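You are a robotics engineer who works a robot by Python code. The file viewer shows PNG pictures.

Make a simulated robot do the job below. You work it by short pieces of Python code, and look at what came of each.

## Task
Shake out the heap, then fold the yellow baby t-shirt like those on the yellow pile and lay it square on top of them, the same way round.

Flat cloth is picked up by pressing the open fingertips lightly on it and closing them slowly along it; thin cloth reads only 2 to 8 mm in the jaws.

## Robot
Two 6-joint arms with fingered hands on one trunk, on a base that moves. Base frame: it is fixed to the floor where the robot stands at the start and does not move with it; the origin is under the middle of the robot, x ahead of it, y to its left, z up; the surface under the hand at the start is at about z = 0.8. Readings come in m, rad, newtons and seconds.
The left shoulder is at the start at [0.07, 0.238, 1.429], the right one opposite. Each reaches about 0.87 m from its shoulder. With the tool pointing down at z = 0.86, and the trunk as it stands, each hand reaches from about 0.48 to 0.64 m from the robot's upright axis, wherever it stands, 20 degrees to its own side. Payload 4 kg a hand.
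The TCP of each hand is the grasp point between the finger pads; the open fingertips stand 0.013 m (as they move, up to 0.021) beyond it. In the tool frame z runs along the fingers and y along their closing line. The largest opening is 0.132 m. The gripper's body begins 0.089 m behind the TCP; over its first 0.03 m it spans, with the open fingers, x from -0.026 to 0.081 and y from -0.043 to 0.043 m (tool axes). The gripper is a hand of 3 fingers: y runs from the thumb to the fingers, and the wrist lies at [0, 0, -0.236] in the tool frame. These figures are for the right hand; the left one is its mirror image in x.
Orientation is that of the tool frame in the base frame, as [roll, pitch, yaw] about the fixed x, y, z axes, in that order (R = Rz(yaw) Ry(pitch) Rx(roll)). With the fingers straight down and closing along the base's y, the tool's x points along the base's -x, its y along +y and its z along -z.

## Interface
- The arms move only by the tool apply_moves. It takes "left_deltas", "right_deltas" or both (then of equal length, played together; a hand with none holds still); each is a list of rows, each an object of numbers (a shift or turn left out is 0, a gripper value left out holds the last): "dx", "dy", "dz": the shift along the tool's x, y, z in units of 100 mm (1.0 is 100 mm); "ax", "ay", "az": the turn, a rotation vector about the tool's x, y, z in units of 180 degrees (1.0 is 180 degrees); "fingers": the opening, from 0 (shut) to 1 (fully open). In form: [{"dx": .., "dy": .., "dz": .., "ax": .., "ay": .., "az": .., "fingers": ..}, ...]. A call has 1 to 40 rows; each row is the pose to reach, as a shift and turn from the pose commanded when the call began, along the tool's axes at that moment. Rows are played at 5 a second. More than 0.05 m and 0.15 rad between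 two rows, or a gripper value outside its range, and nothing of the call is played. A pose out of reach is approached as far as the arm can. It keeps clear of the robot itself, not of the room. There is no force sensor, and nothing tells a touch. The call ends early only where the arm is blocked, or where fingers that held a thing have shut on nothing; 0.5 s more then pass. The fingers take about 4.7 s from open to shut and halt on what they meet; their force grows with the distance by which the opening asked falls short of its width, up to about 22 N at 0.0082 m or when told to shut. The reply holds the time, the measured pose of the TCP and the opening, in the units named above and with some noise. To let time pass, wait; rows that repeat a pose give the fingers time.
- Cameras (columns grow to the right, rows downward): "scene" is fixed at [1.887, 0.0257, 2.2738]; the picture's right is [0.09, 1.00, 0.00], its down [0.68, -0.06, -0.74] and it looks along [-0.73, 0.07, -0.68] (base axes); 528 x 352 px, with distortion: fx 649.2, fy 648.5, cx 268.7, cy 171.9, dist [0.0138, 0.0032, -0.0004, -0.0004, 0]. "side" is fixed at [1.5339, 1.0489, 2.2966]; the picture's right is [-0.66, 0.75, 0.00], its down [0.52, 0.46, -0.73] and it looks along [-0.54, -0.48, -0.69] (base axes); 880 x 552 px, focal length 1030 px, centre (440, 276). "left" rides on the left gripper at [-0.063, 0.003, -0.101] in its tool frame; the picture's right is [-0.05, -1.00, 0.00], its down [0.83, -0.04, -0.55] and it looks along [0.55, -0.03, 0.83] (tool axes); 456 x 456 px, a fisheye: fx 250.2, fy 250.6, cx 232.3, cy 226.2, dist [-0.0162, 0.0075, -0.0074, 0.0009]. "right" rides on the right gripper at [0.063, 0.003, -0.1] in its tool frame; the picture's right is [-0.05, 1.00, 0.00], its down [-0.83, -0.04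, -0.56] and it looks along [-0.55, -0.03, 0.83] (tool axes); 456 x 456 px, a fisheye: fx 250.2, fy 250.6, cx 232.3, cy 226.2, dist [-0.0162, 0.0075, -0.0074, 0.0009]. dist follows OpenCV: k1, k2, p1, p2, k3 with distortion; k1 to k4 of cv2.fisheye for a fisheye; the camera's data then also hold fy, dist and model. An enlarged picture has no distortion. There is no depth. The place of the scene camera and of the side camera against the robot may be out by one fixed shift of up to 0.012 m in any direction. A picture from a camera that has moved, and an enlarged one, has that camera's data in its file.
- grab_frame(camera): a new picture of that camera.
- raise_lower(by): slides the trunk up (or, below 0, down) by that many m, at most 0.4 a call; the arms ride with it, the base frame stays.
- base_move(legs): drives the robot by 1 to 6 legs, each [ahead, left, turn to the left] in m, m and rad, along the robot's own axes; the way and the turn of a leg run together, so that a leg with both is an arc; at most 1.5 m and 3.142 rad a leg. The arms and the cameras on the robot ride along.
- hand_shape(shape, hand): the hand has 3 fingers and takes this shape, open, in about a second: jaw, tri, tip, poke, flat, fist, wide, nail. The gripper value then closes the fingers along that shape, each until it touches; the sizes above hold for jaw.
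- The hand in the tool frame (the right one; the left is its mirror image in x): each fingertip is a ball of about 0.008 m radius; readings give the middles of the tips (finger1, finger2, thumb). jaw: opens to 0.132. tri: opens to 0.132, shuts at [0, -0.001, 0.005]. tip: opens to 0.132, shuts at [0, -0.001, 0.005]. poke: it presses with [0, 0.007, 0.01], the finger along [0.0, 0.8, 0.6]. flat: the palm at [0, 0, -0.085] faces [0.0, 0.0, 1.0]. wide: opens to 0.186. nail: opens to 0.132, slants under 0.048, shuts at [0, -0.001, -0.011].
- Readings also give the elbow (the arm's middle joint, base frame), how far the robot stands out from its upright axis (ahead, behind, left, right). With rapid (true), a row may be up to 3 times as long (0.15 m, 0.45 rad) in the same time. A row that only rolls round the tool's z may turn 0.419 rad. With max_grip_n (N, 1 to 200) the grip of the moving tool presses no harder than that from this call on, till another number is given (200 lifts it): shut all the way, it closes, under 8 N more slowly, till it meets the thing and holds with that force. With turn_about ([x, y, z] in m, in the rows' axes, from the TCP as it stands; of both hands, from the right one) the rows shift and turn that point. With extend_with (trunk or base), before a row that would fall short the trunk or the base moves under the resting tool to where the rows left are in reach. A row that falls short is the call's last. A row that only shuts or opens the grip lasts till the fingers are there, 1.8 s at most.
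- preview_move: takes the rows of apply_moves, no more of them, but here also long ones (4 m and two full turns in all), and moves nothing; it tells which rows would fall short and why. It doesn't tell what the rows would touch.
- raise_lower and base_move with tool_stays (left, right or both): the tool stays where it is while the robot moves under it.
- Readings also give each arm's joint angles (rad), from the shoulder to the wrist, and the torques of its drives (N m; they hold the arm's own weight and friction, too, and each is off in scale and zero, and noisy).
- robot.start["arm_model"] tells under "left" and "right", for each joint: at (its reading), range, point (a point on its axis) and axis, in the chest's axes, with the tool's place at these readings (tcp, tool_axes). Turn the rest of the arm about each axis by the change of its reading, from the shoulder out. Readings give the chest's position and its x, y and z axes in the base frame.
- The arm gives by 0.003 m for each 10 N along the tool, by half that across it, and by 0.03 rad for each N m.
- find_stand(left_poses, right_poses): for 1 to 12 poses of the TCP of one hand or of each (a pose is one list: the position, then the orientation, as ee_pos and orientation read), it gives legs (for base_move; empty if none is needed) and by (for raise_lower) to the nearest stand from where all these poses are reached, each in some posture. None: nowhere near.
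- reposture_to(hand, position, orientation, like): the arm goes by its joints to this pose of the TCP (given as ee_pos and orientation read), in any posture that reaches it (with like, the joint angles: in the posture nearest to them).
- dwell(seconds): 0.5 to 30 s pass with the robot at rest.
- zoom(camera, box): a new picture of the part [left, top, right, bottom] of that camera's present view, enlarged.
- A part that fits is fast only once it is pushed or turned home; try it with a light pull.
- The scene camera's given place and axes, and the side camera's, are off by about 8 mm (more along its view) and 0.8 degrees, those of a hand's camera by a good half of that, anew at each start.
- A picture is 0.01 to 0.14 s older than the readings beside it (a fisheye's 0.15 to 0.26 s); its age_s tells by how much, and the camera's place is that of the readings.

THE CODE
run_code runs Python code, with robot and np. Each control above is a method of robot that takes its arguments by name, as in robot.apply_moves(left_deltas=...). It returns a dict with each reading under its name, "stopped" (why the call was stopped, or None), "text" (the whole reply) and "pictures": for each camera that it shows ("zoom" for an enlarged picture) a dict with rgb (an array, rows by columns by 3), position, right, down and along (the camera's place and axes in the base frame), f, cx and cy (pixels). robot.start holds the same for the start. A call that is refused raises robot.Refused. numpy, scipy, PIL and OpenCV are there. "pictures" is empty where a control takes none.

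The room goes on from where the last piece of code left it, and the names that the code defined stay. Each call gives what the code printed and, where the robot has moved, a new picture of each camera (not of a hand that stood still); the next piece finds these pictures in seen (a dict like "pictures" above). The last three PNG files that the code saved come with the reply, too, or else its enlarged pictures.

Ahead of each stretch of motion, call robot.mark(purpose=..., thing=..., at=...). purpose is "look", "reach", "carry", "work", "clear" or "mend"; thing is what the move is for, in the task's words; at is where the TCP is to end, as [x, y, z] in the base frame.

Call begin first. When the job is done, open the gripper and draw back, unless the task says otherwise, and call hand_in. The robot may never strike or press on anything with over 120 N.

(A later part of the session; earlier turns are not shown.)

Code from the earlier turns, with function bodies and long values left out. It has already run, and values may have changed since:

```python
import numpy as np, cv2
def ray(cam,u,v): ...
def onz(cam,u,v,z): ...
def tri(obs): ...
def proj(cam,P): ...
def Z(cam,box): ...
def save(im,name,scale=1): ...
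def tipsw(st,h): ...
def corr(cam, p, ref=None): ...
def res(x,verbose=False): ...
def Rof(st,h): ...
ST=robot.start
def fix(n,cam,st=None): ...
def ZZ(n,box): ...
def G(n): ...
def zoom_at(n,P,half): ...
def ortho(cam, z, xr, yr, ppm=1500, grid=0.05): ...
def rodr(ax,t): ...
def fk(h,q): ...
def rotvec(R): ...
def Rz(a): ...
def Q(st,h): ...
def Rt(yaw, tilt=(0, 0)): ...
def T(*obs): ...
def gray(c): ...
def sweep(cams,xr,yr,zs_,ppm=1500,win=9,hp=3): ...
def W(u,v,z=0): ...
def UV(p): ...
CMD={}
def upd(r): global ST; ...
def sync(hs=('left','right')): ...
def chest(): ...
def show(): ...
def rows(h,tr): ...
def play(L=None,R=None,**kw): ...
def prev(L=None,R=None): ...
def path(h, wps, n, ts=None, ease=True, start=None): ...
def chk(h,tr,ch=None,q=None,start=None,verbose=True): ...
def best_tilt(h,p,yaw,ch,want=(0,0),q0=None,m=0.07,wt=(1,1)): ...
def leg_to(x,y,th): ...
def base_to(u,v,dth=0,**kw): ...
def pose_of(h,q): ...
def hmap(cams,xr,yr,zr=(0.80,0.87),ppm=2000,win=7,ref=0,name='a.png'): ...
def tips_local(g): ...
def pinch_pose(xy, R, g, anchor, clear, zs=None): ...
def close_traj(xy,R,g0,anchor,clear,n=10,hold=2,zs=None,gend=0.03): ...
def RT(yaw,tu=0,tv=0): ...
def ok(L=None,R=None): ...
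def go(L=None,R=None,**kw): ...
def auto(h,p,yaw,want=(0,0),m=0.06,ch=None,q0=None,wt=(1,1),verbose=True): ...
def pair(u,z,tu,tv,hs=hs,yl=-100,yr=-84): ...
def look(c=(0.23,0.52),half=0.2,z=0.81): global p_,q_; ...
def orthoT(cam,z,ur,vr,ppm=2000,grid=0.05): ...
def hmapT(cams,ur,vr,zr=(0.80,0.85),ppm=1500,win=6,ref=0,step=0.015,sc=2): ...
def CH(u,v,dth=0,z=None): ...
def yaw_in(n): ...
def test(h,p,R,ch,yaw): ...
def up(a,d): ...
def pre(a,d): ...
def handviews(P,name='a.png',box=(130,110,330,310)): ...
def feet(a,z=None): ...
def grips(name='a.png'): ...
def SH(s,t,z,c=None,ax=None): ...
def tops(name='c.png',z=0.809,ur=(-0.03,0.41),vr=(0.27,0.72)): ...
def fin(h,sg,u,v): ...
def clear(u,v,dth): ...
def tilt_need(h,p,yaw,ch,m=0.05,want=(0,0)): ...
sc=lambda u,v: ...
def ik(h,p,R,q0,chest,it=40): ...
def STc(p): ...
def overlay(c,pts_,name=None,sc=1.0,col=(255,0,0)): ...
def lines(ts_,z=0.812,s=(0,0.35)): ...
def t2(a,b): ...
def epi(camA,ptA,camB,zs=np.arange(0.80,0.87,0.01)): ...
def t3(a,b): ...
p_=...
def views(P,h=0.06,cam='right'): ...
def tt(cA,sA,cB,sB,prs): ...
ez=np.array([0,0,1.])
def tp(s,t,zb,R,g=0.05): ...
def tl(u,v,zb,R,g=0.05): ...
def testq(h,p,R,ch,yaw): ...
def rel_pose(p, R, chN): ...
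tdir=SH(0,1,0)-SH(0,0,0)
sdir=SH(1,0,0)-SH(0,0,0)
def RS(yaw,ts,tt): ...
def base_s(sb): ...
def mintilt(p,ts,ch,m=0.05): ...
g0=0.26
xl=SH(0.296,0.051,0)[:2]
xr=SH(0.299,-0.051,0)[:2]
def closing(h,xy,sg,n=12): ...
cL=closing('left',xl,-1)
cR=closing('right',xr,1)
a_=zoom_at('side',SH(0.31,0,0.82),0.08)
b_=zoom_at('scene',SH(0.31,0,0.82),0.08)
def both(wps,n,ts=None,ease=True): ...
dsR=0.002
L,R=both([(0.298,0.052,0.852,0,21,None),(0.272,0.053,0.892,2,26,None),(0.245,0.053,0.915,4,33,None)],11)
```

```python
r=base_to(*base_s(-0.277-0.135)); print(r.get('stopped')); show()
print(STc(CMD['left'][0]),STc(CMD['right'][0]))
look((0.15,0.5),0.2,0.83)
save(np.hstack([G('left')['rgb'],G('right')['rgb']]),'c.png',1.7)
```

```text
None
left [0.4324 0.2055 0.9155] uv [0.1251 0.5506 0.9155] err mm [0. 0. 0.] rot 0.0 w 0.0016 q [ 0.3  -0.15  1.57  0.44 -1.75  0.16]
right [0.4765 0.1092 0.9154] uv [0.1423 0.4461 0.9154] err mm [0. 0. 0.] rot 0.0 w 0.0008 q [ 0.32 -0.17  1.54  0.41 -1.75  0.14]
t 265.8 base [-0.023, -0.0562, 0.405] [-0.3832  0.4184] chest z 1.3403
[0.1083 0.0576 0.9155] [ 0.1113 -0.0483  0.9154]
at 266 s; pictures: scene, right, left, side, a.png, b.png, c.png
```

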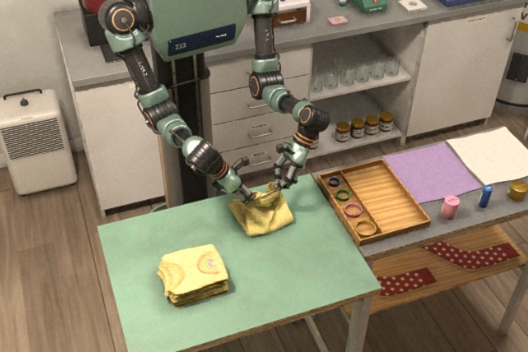

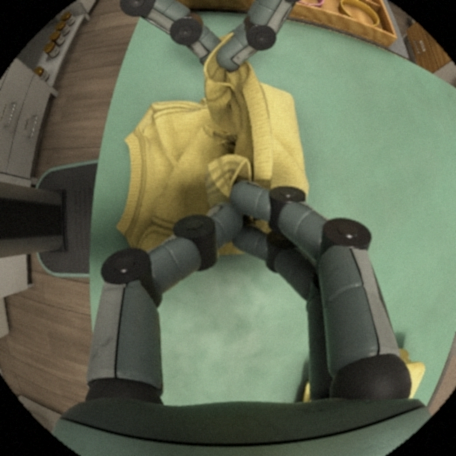

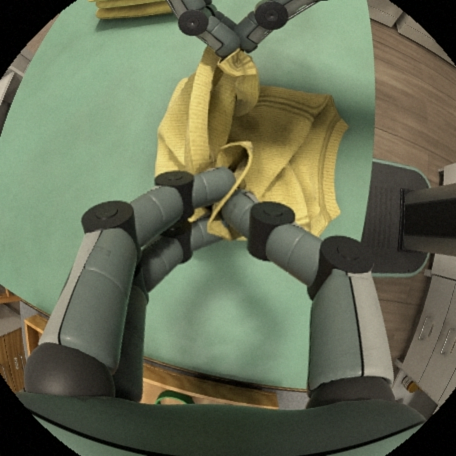

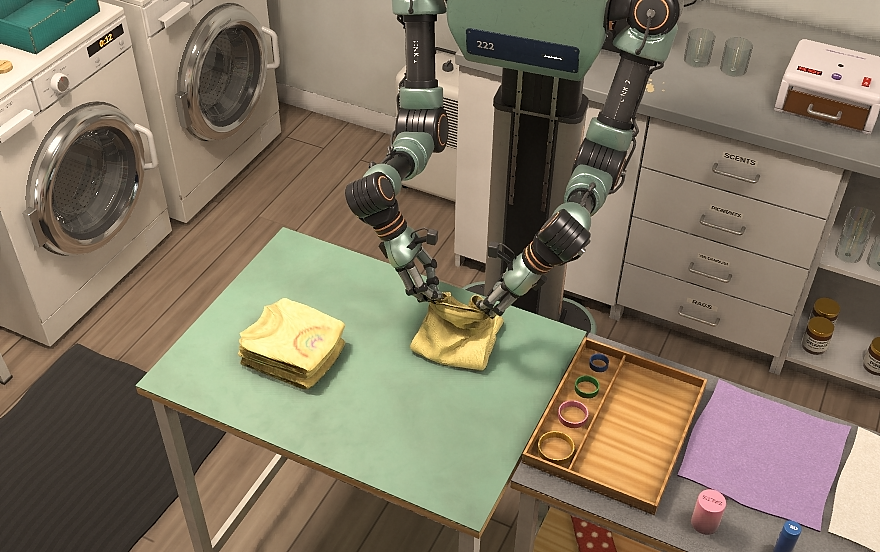

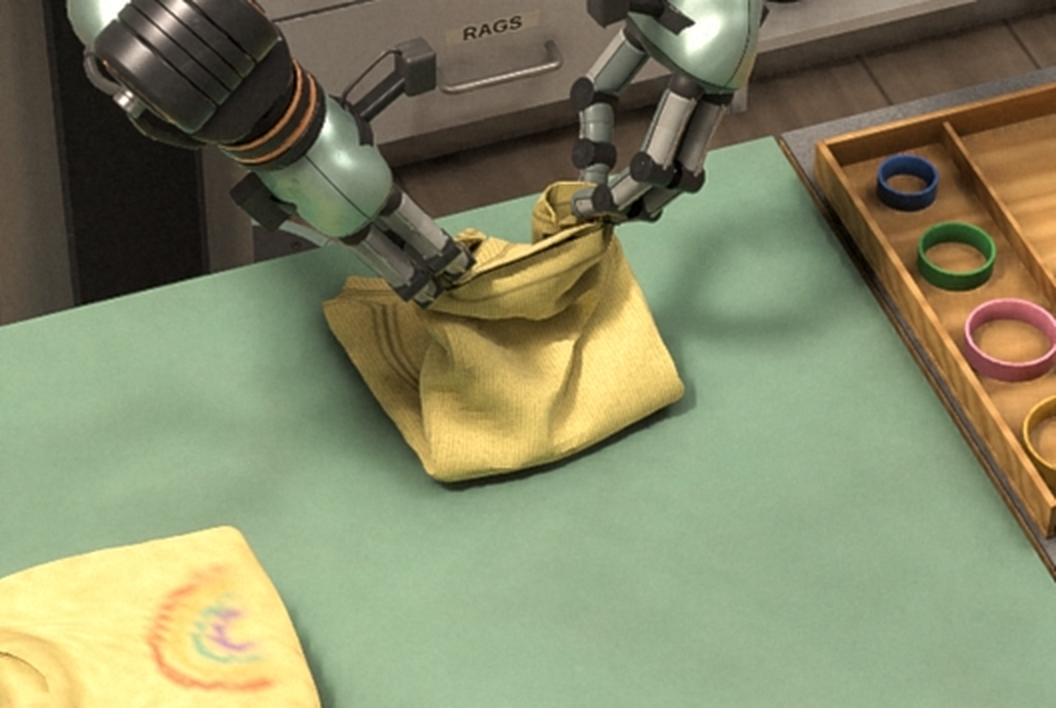

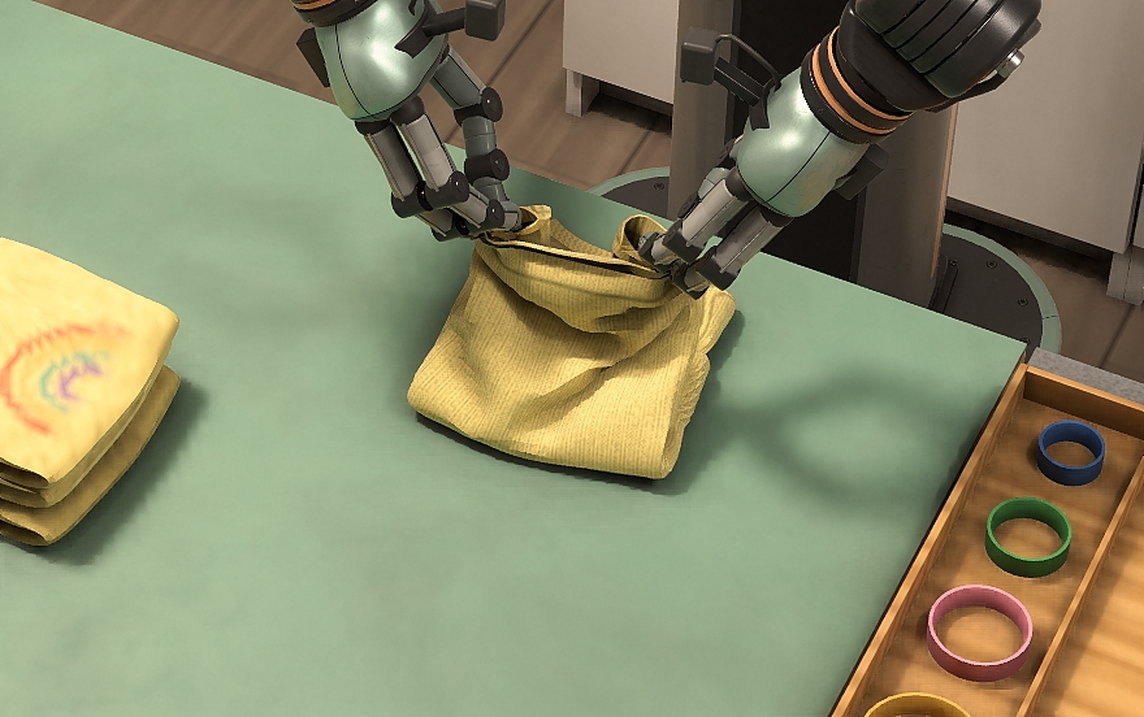

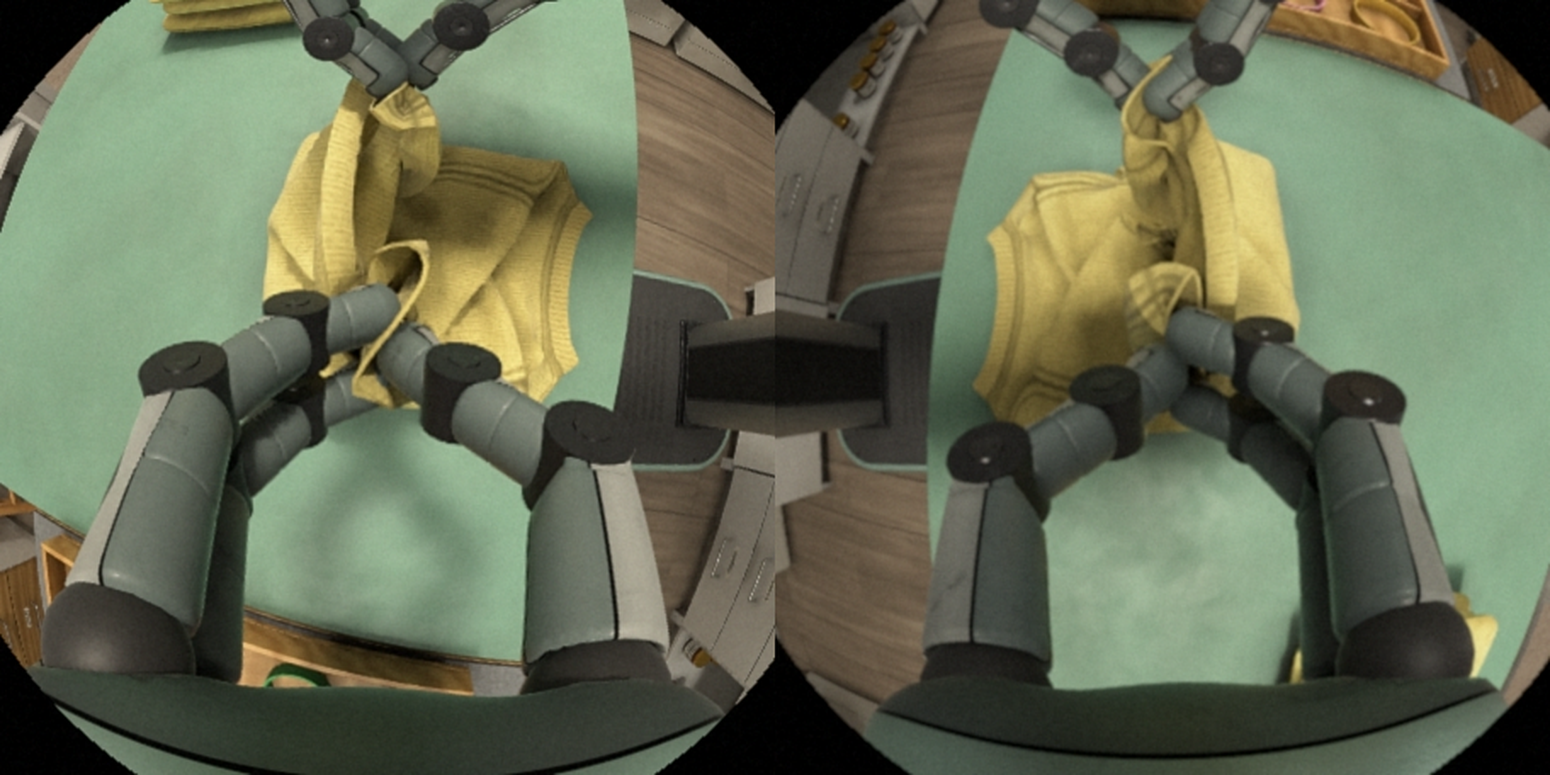

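```python
cl=zoom_at('left',SH(0.05,0.0,0.81),0.1); cr=zoom_at('right',SH(0.05,0.0,0.81),0.1)
save(np.vstack([np.hstack([orthoT(c,0.809,(-0.01,0.24),(0.38,0.61),2800,0.02) for c in (cl,cr)]),np.hstack([orthoT(c,0.812,(-0.01,0.24),(0.38,0.61),2800,0.02) for c in (p_,q_)])]),'c.png')
```

```text
at 266 s; pictures: c.png
```

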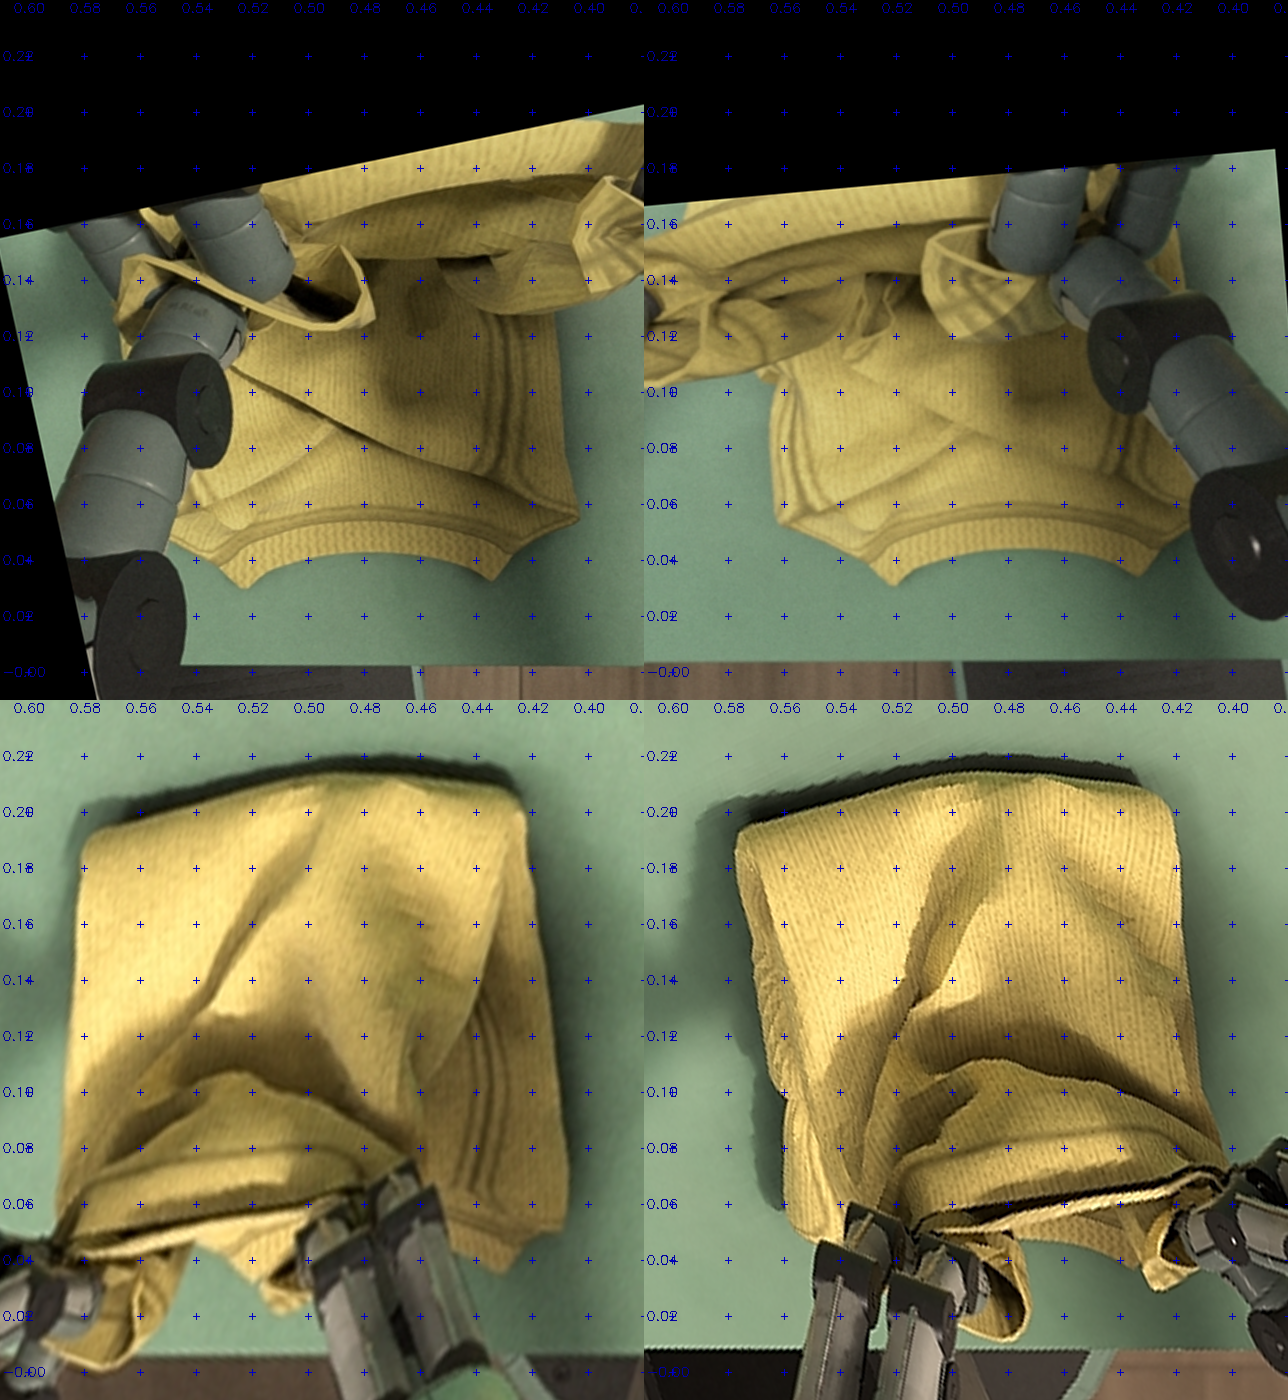

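```python
dsR=0.0
ch=chest()
for s,z,a in [(0.075,0.895,14),(0.052,0.865,22),(0.043,0.845,26)]: print(mintilt(SH(s,0.06,z),a,ch))
L,R=both([(0.075,0.057,0.895,14,39,None),(0.052,0.060,0.866,22,40,None),(0.043,0.060,0.846,26,40,None)],12)
print(ok(L,R))
```

```text
(np.float64(37.0), array([ 0.08, -0.12,  1.75,  0.52, -1.56,  0.06]))
(np.float64(38.0), array([-0.1 , -0.12,  1.8 ,  0.56, -1.34, -0.06]))
(np.float64(39.0), array([-0.17, -0.11,  1.78,  0.61, -1.21, -0.15]))
left n 12 step 0.013 rot 0.056 dq 0.07 margin 0.03 (0, 1) err 0.0002 bad [] q [-0.17 -0.1   1.78  0.64 -1.2  -0.15]
right n 12 step 0.013 rot 0.058 dq 0.07 margin 0.01 (0, 1) err 0.0002 bad [] q [-0.17 -0.12  1.78  0.62 -1.2  -0.15]
True
at 266 s; pictures: scene, side
```

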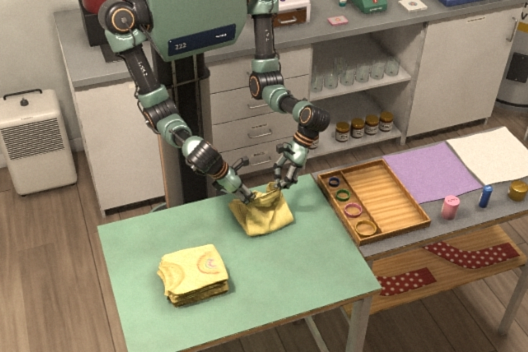

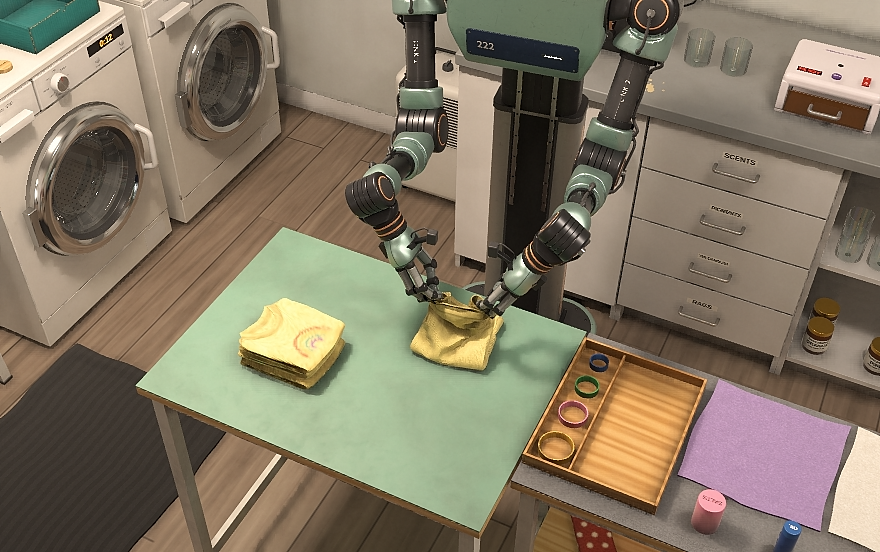

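```python
go(L,R)
look((0.11,0.495),0.14,0.83)
save(np.hstack([G('left')['rgb'],G('right')['rgb']]),'c.png',1.7)
```

```text
left n 12 step 0.013 rot 0.056 dq 0.07 margin 0.03 (0, 1) err 0.0002 bad [] q [-0.17 -0.1   1.78  0.64 -1.2  -0.15]
right n 12 step 0.013 rot 0.058 dq 0.07 margin 0.01 (0, 1) err 0.0002 bad [] q [-0.17 -0.12  1.78  0.62 -1.2  -0.15]
left [0.3717 0.182  0.8459] uv [0.0604 0.5439 0.8459] err mm [ 0.4 -0.2 -0.1] rot 0.1 w 0.002 q [-0.17 -0.11  1.79  0.63 -1.2  -0.15]
right [0.4188 0.0719 0.8459] uv [0.0768 0.4253 0.8459] err mm [ 0.6  0.2 -0.1] rot 0.1 w 0.0008 q [-0.17 -0.12  1.79  0.63 -1.2  -0.15]
t 268.7 base [-0.0229, -0.0562, 0.405] [-0.3831  0.4183] chest z 1.3403
at 269 s; pictures: scene, right, left, side, a.png, b.png, c.png
```

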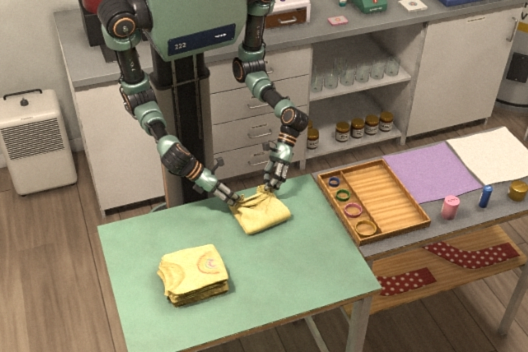

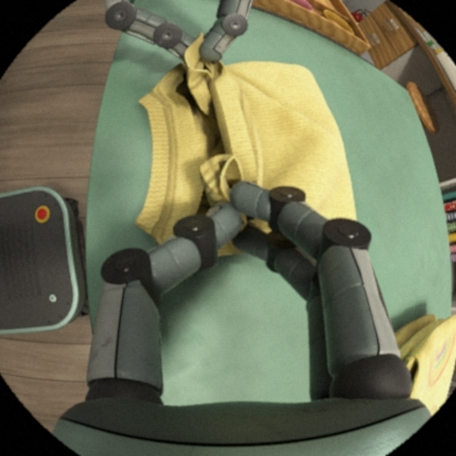

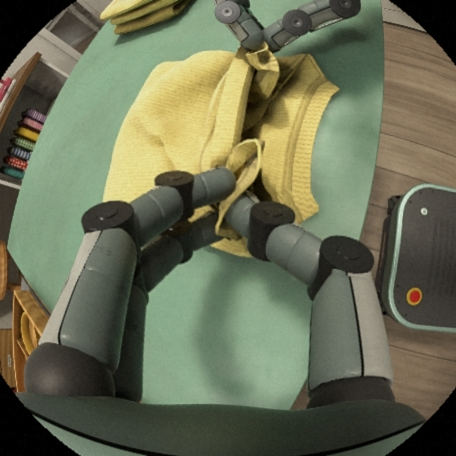

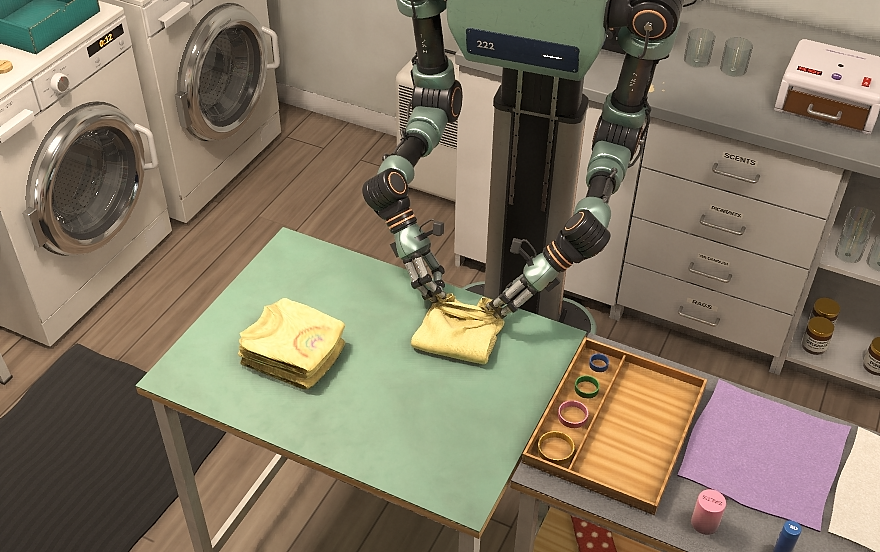

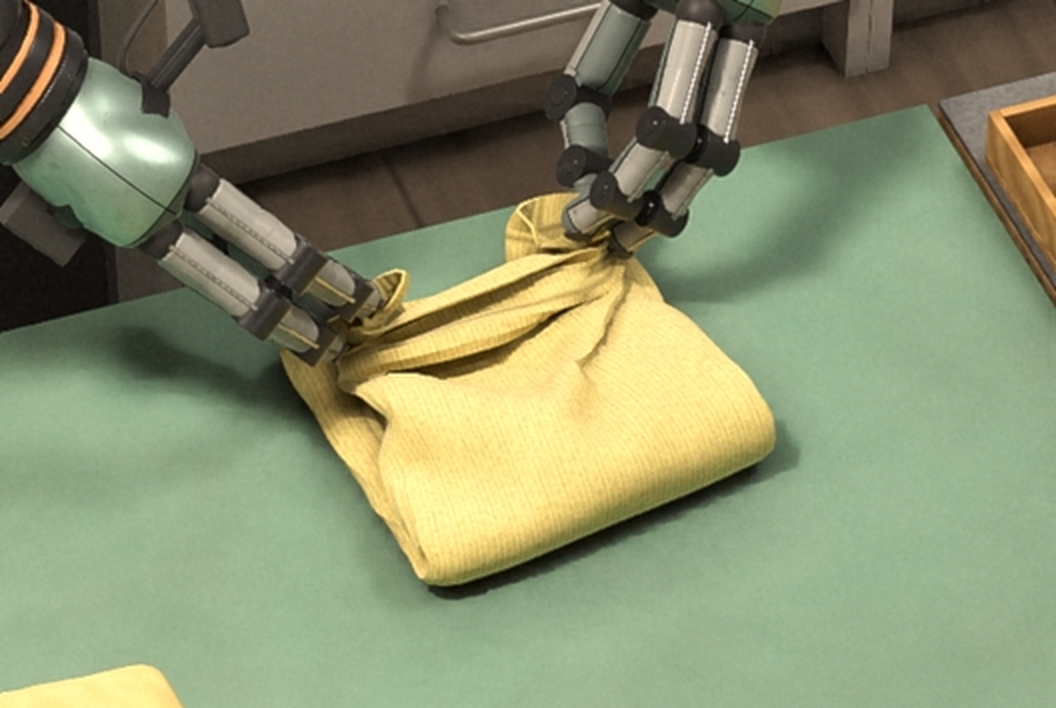

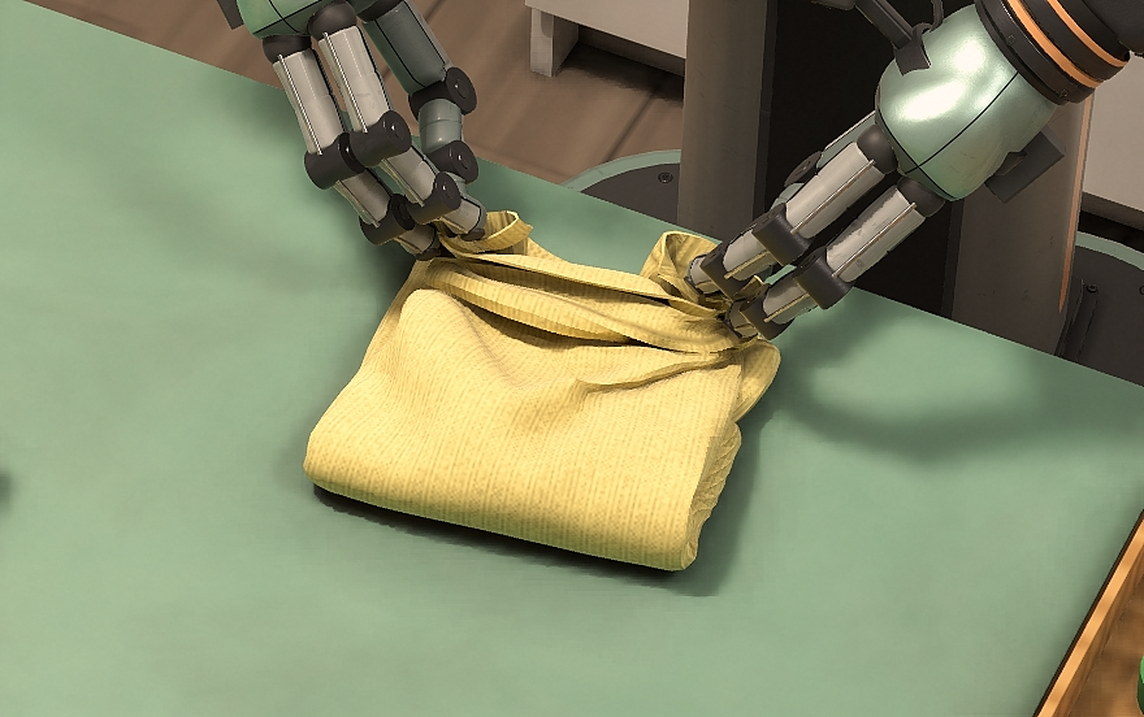

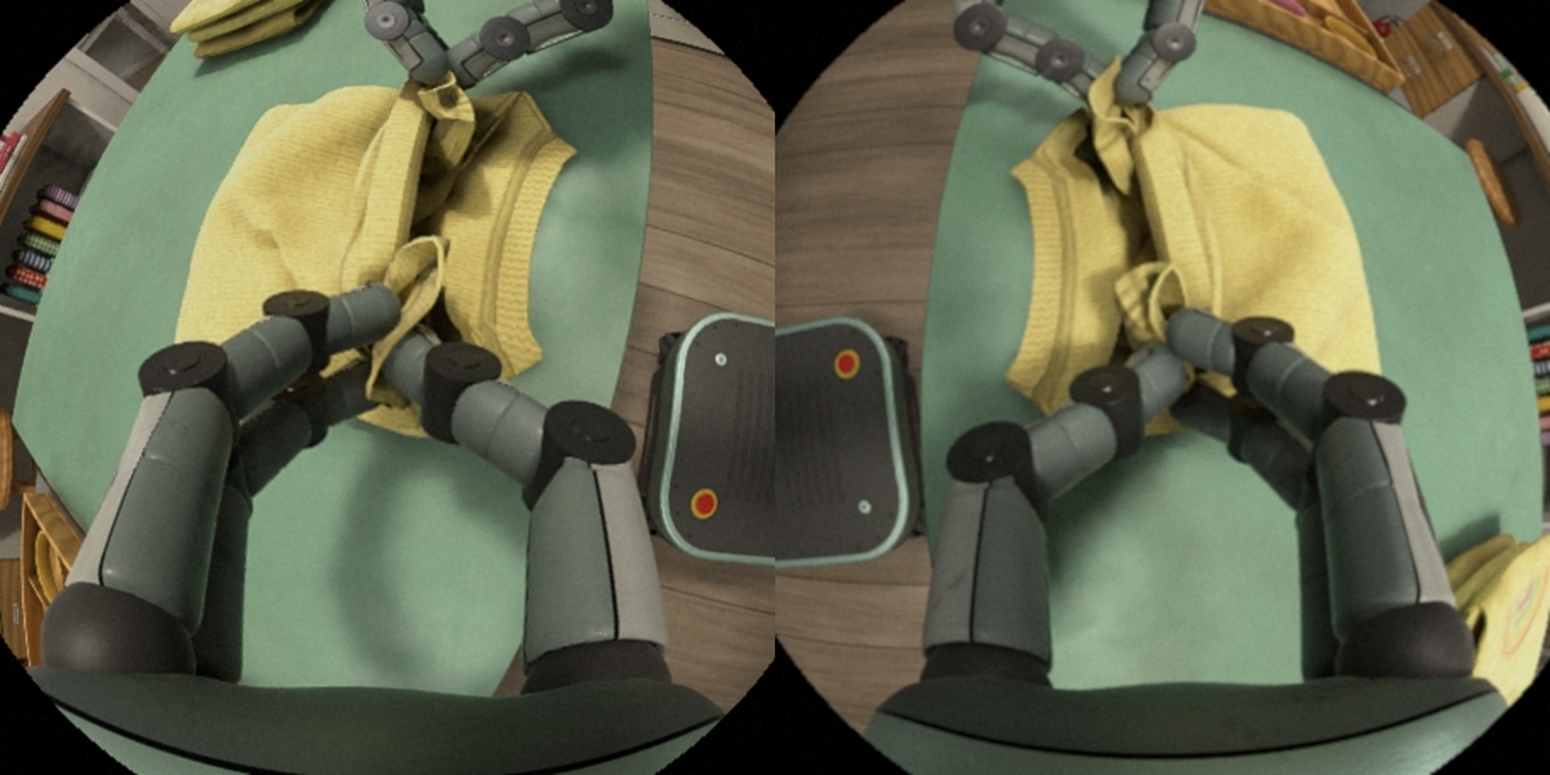

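```python
cl=zoom_at('left',SH(0.08,-0.01,0.83),0.11); cr=zoom_at('right',SH(0.08,0.01,0.83),0.11)
save(hmapT([q_,p_],(0.02,0.23),(0.39,0.60),zr=(0.80,0.87),ppm=1500,win=7,step=0.015,sc=3),'a.png',1)
save(np.hstack([orthoT(c,0.825,(-0.01,0.24),(0.38,0.61),2800,0.02) for c in (p_,q_)]),'c.png')
save(np.hstack([cl['rgb'],cr['rgb']]),'b.png',1.7)
```

```text
at 269 s; pictures: a.png, c.png, b.png
```

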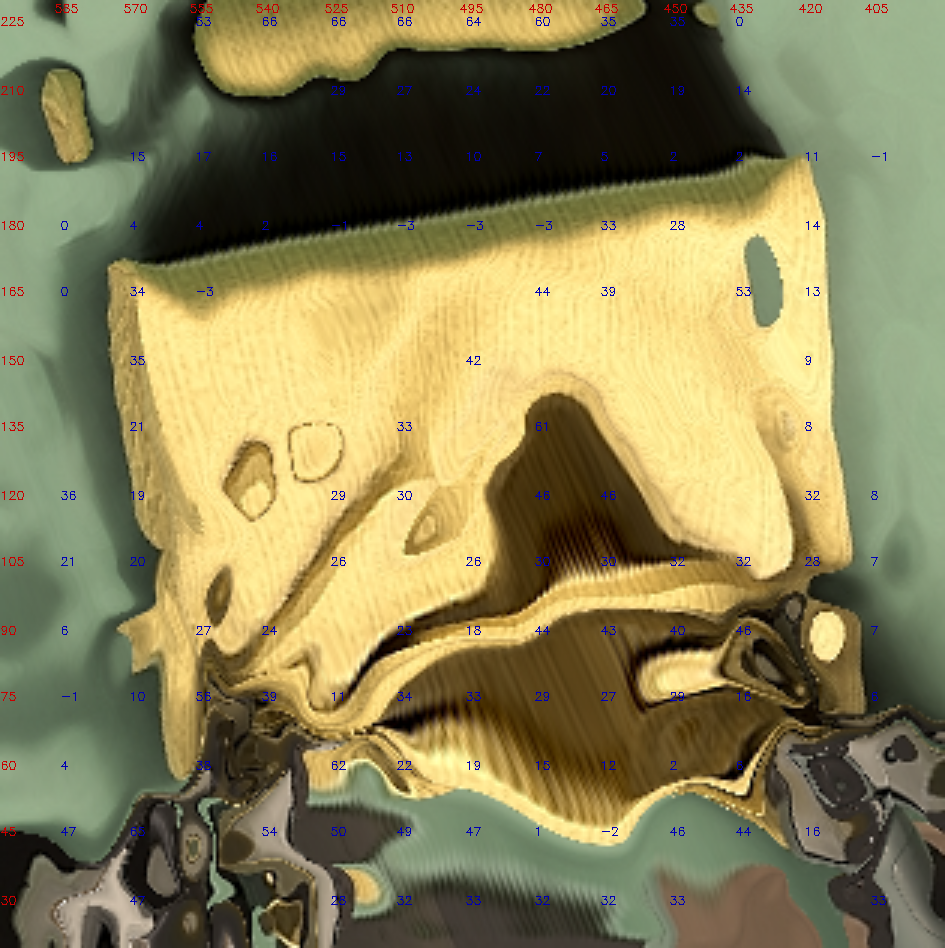

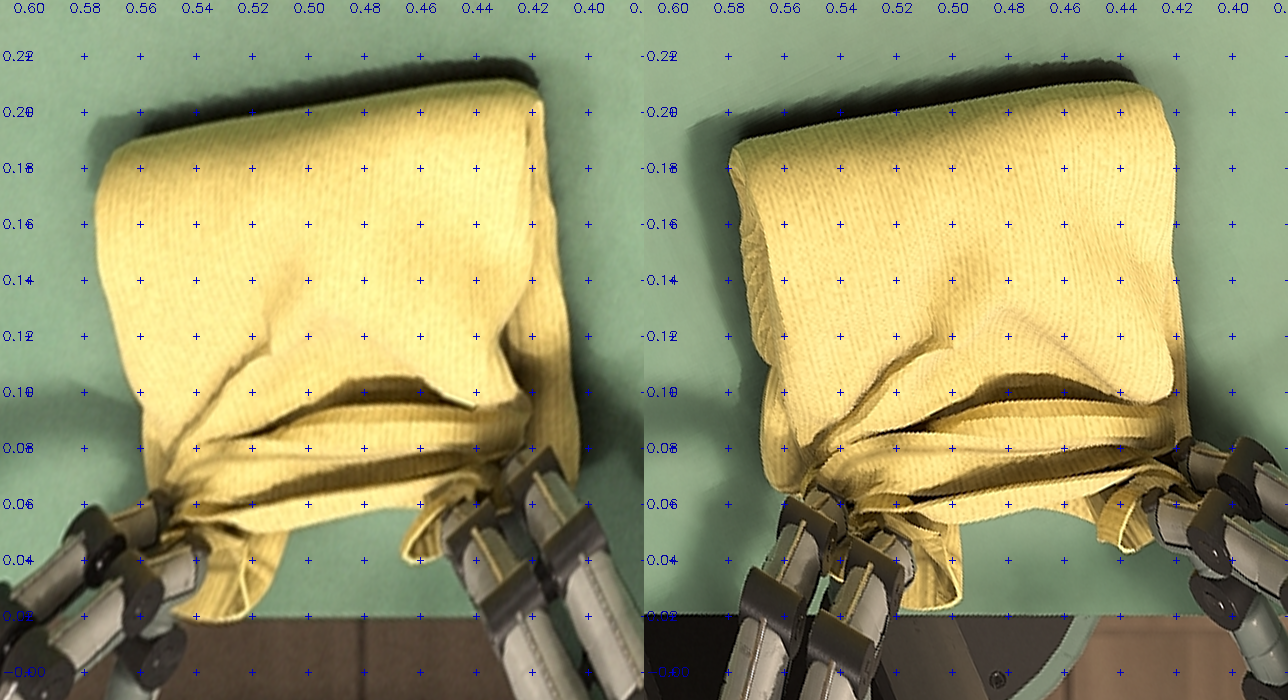

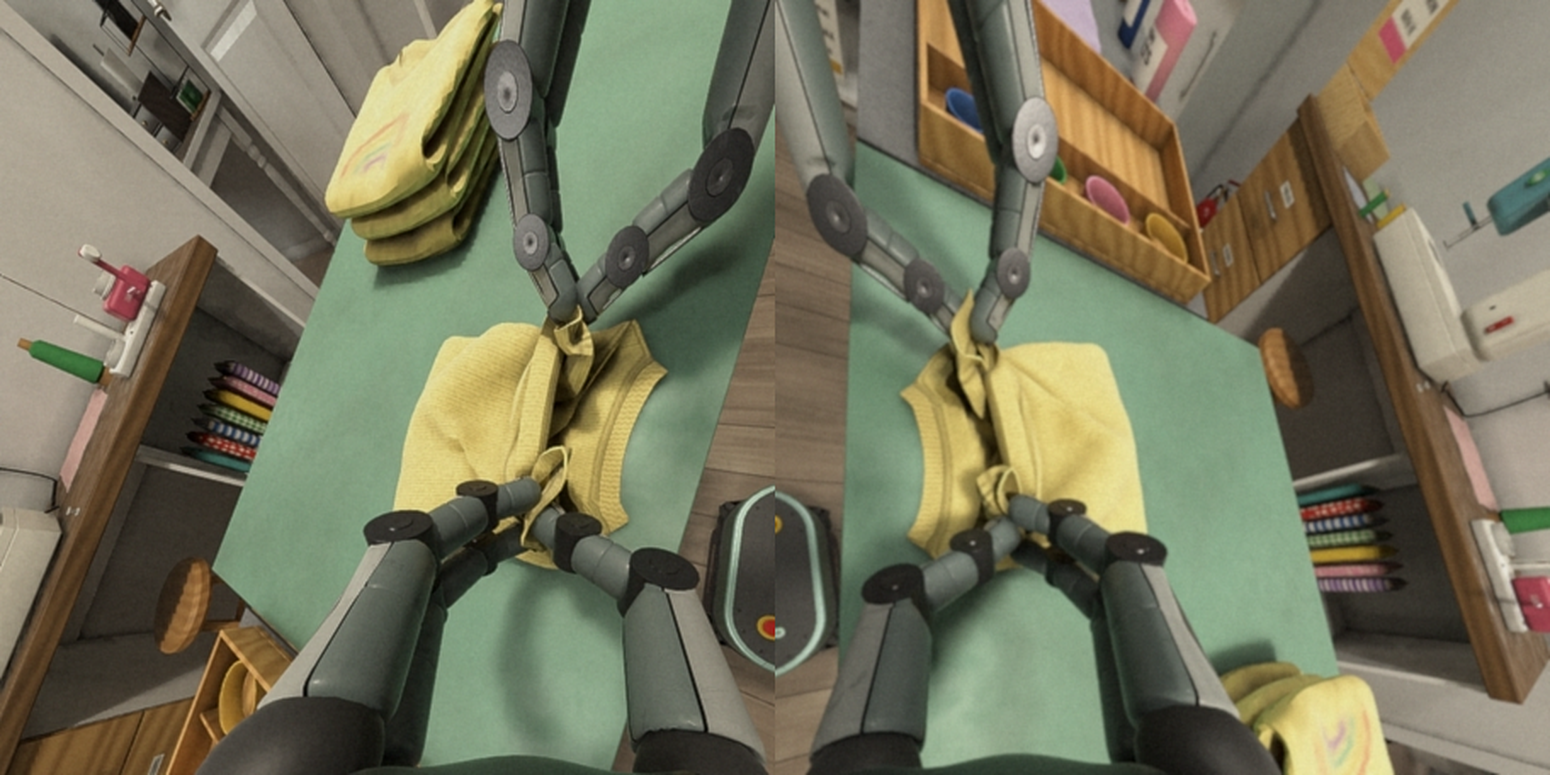

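```python
TR={}
for h,sg in (('left',1),('right',-1)):
    p0,R0=CMD[h]
    pa=p0-0.008*sdir+ez*0.002
    rel=[(p0+(pa-p0)*k,R0,0.18*k) for k in (0.25,0.5,0.75,1.0)]
    pb=pa-0.022*sdir+sg*0.014*tdir+ez*0.008
    pc=pb-0.005*sdir+sg*0.03*tdir+ez*0.03
    pd=pc+0.02*sdir+sg*0.03*tdir+ez*0.025
    TR[h]=rel+path(h,[(pb,R0,0.25),(pc,RS(-90,22,-sg*36),0.3),(pd,RS(-90,15,-sg*28),0.33)],11,ts=[0.38,0.7,1],start=rel[-1])
robot.mark(purpose='clear',thing='hem of the yellow t-shirt',at=TR['left'][-1][0].tolist())
go(TR['left'],TR['right'])
look((0.11,0.495),0.14,0.83)
save(np.hstack([G('left')['rgb'],G('right')['rgb']]),'c.png',1.7)
```

```text
left n 15 step 0.017 rot 0.057 dq 0.09 margin 0.06 (3, 1) err 0.0001 bad [] q [-0.05  0.04  2.01  0.52 -1.66  0.13]
right n 15 step 0.017 rot 0.057 dq 0.09 margin 0.06 (3, 1) err 0.0002 bad [] q [-0.06  0.02  2.02  0.5  -1.66  0.13]
left [0.3291 0.2447 0.9112] uv [0.0358 0.6157 0.9112] err mm [0.5 0.3 0.2] rot 0.1 w 0.0428 q [-0.06  0.04  2.03  0.52 -1.66  0.13]
right [ 0.4339 -0.002   0.9103] uv [0.0718 0.3501 0.9103] err mm [ 0.6  0.3 -0.7] rot 0.1 w 0.0424 q [-0.06  0.02  2.03  0.51 -1.66  0.13]
t 272.8 base [-0.0229, -0.0562, 0.405] [-0.3831  0.4183] chest z 1.3403
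at 273 s; pictures: scene, right, left, side, a.png, b.png, c.png
```

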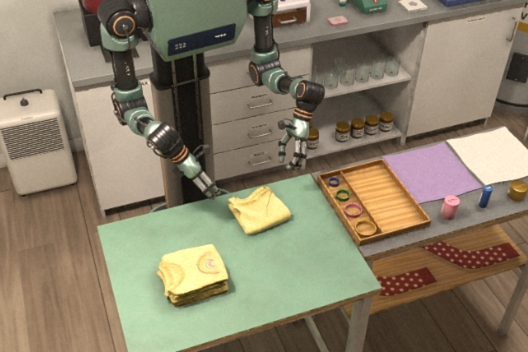

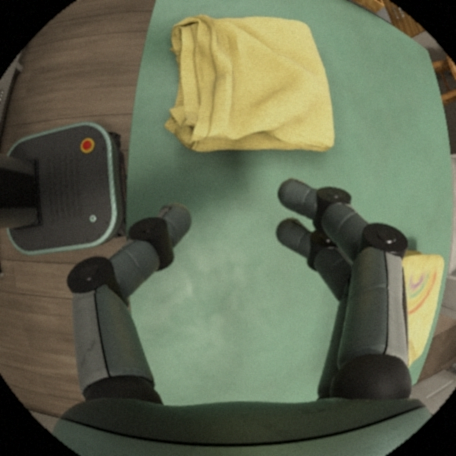

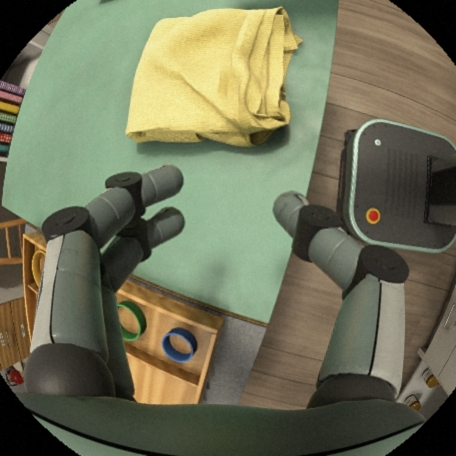

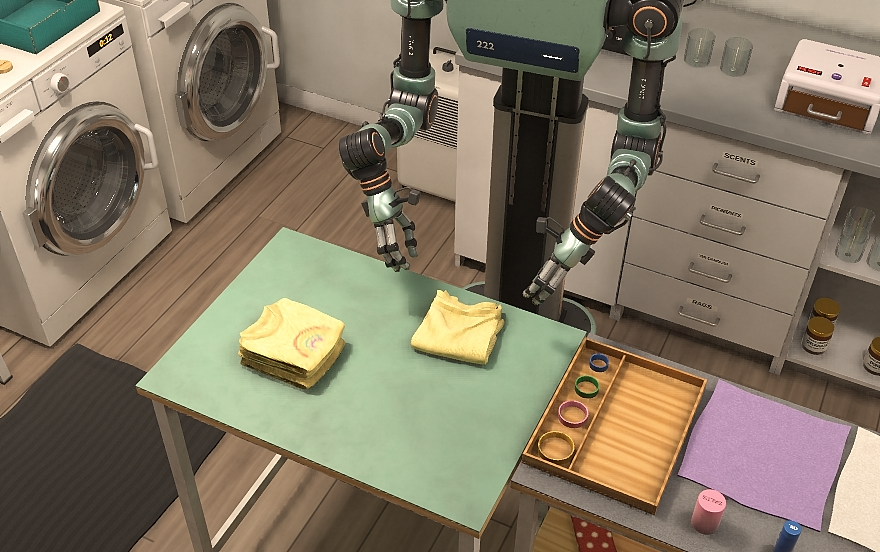

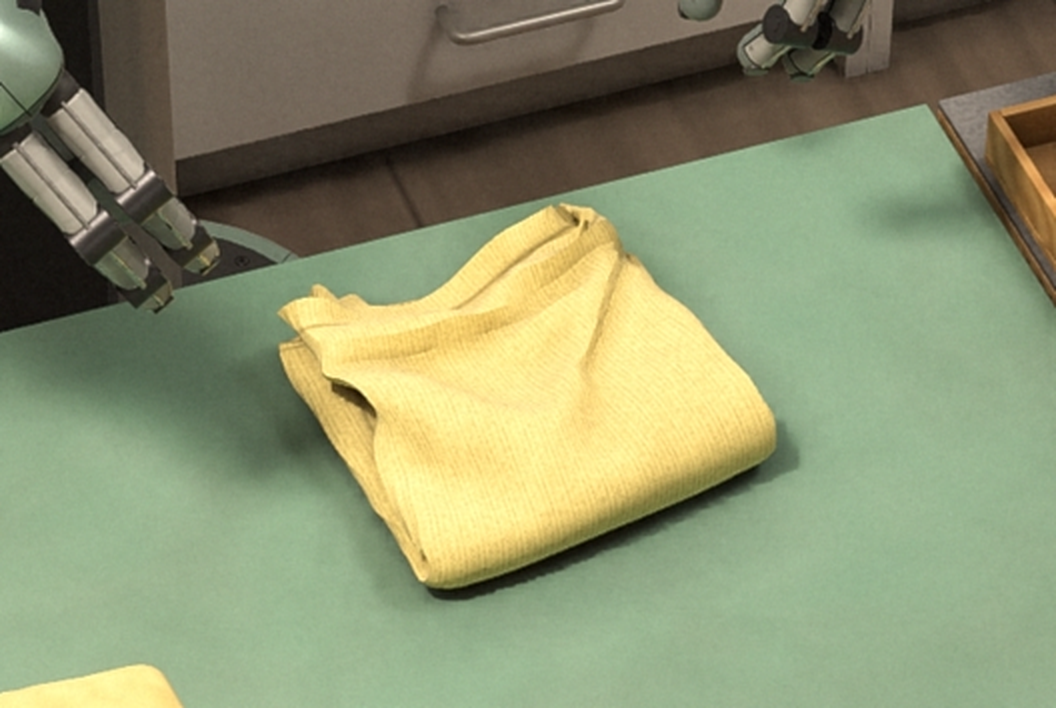

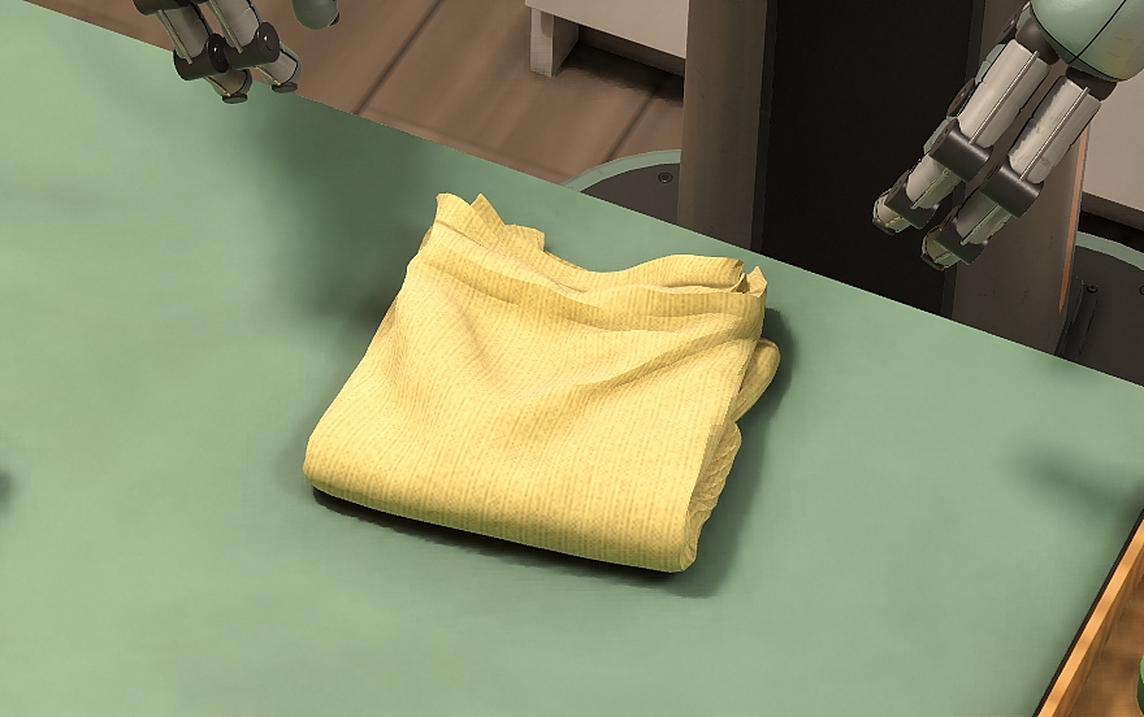

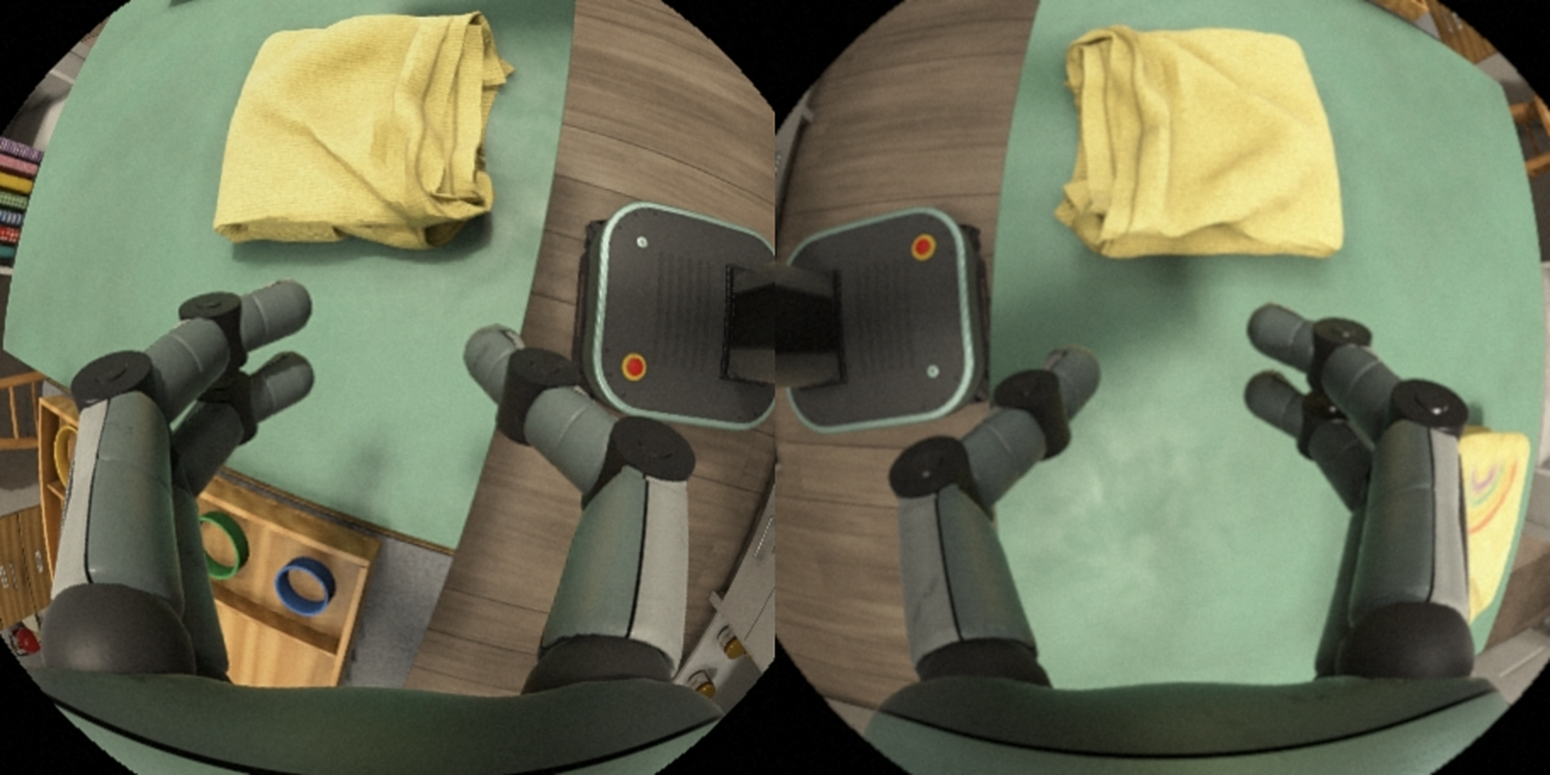

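```python
Pc=SH(0.09,0,0.825)
cl=zoom_at('left',Pc,0.12); cr=zoom_at('right',Pc,0.12)
save(hmapT([cl,cr],(0.01,0.23),(0.39,0.60),zr=(0.80,0.87),ppm=1500,win=7,step=0.015,sc=3),'a.png',1)
save(hmapT([cr,q_],(0.01,0.23),(0.39,0.60),zr=(0.80,0.87),ppm=1500,win=7,step=0.015,sc=3),'b.png',1)
save(np.hstack([cl['rgb'],cr['rgb']]),'c.png',1.75)
```

```text
at 273 s; pictures: a.png, b.png, c.png
```

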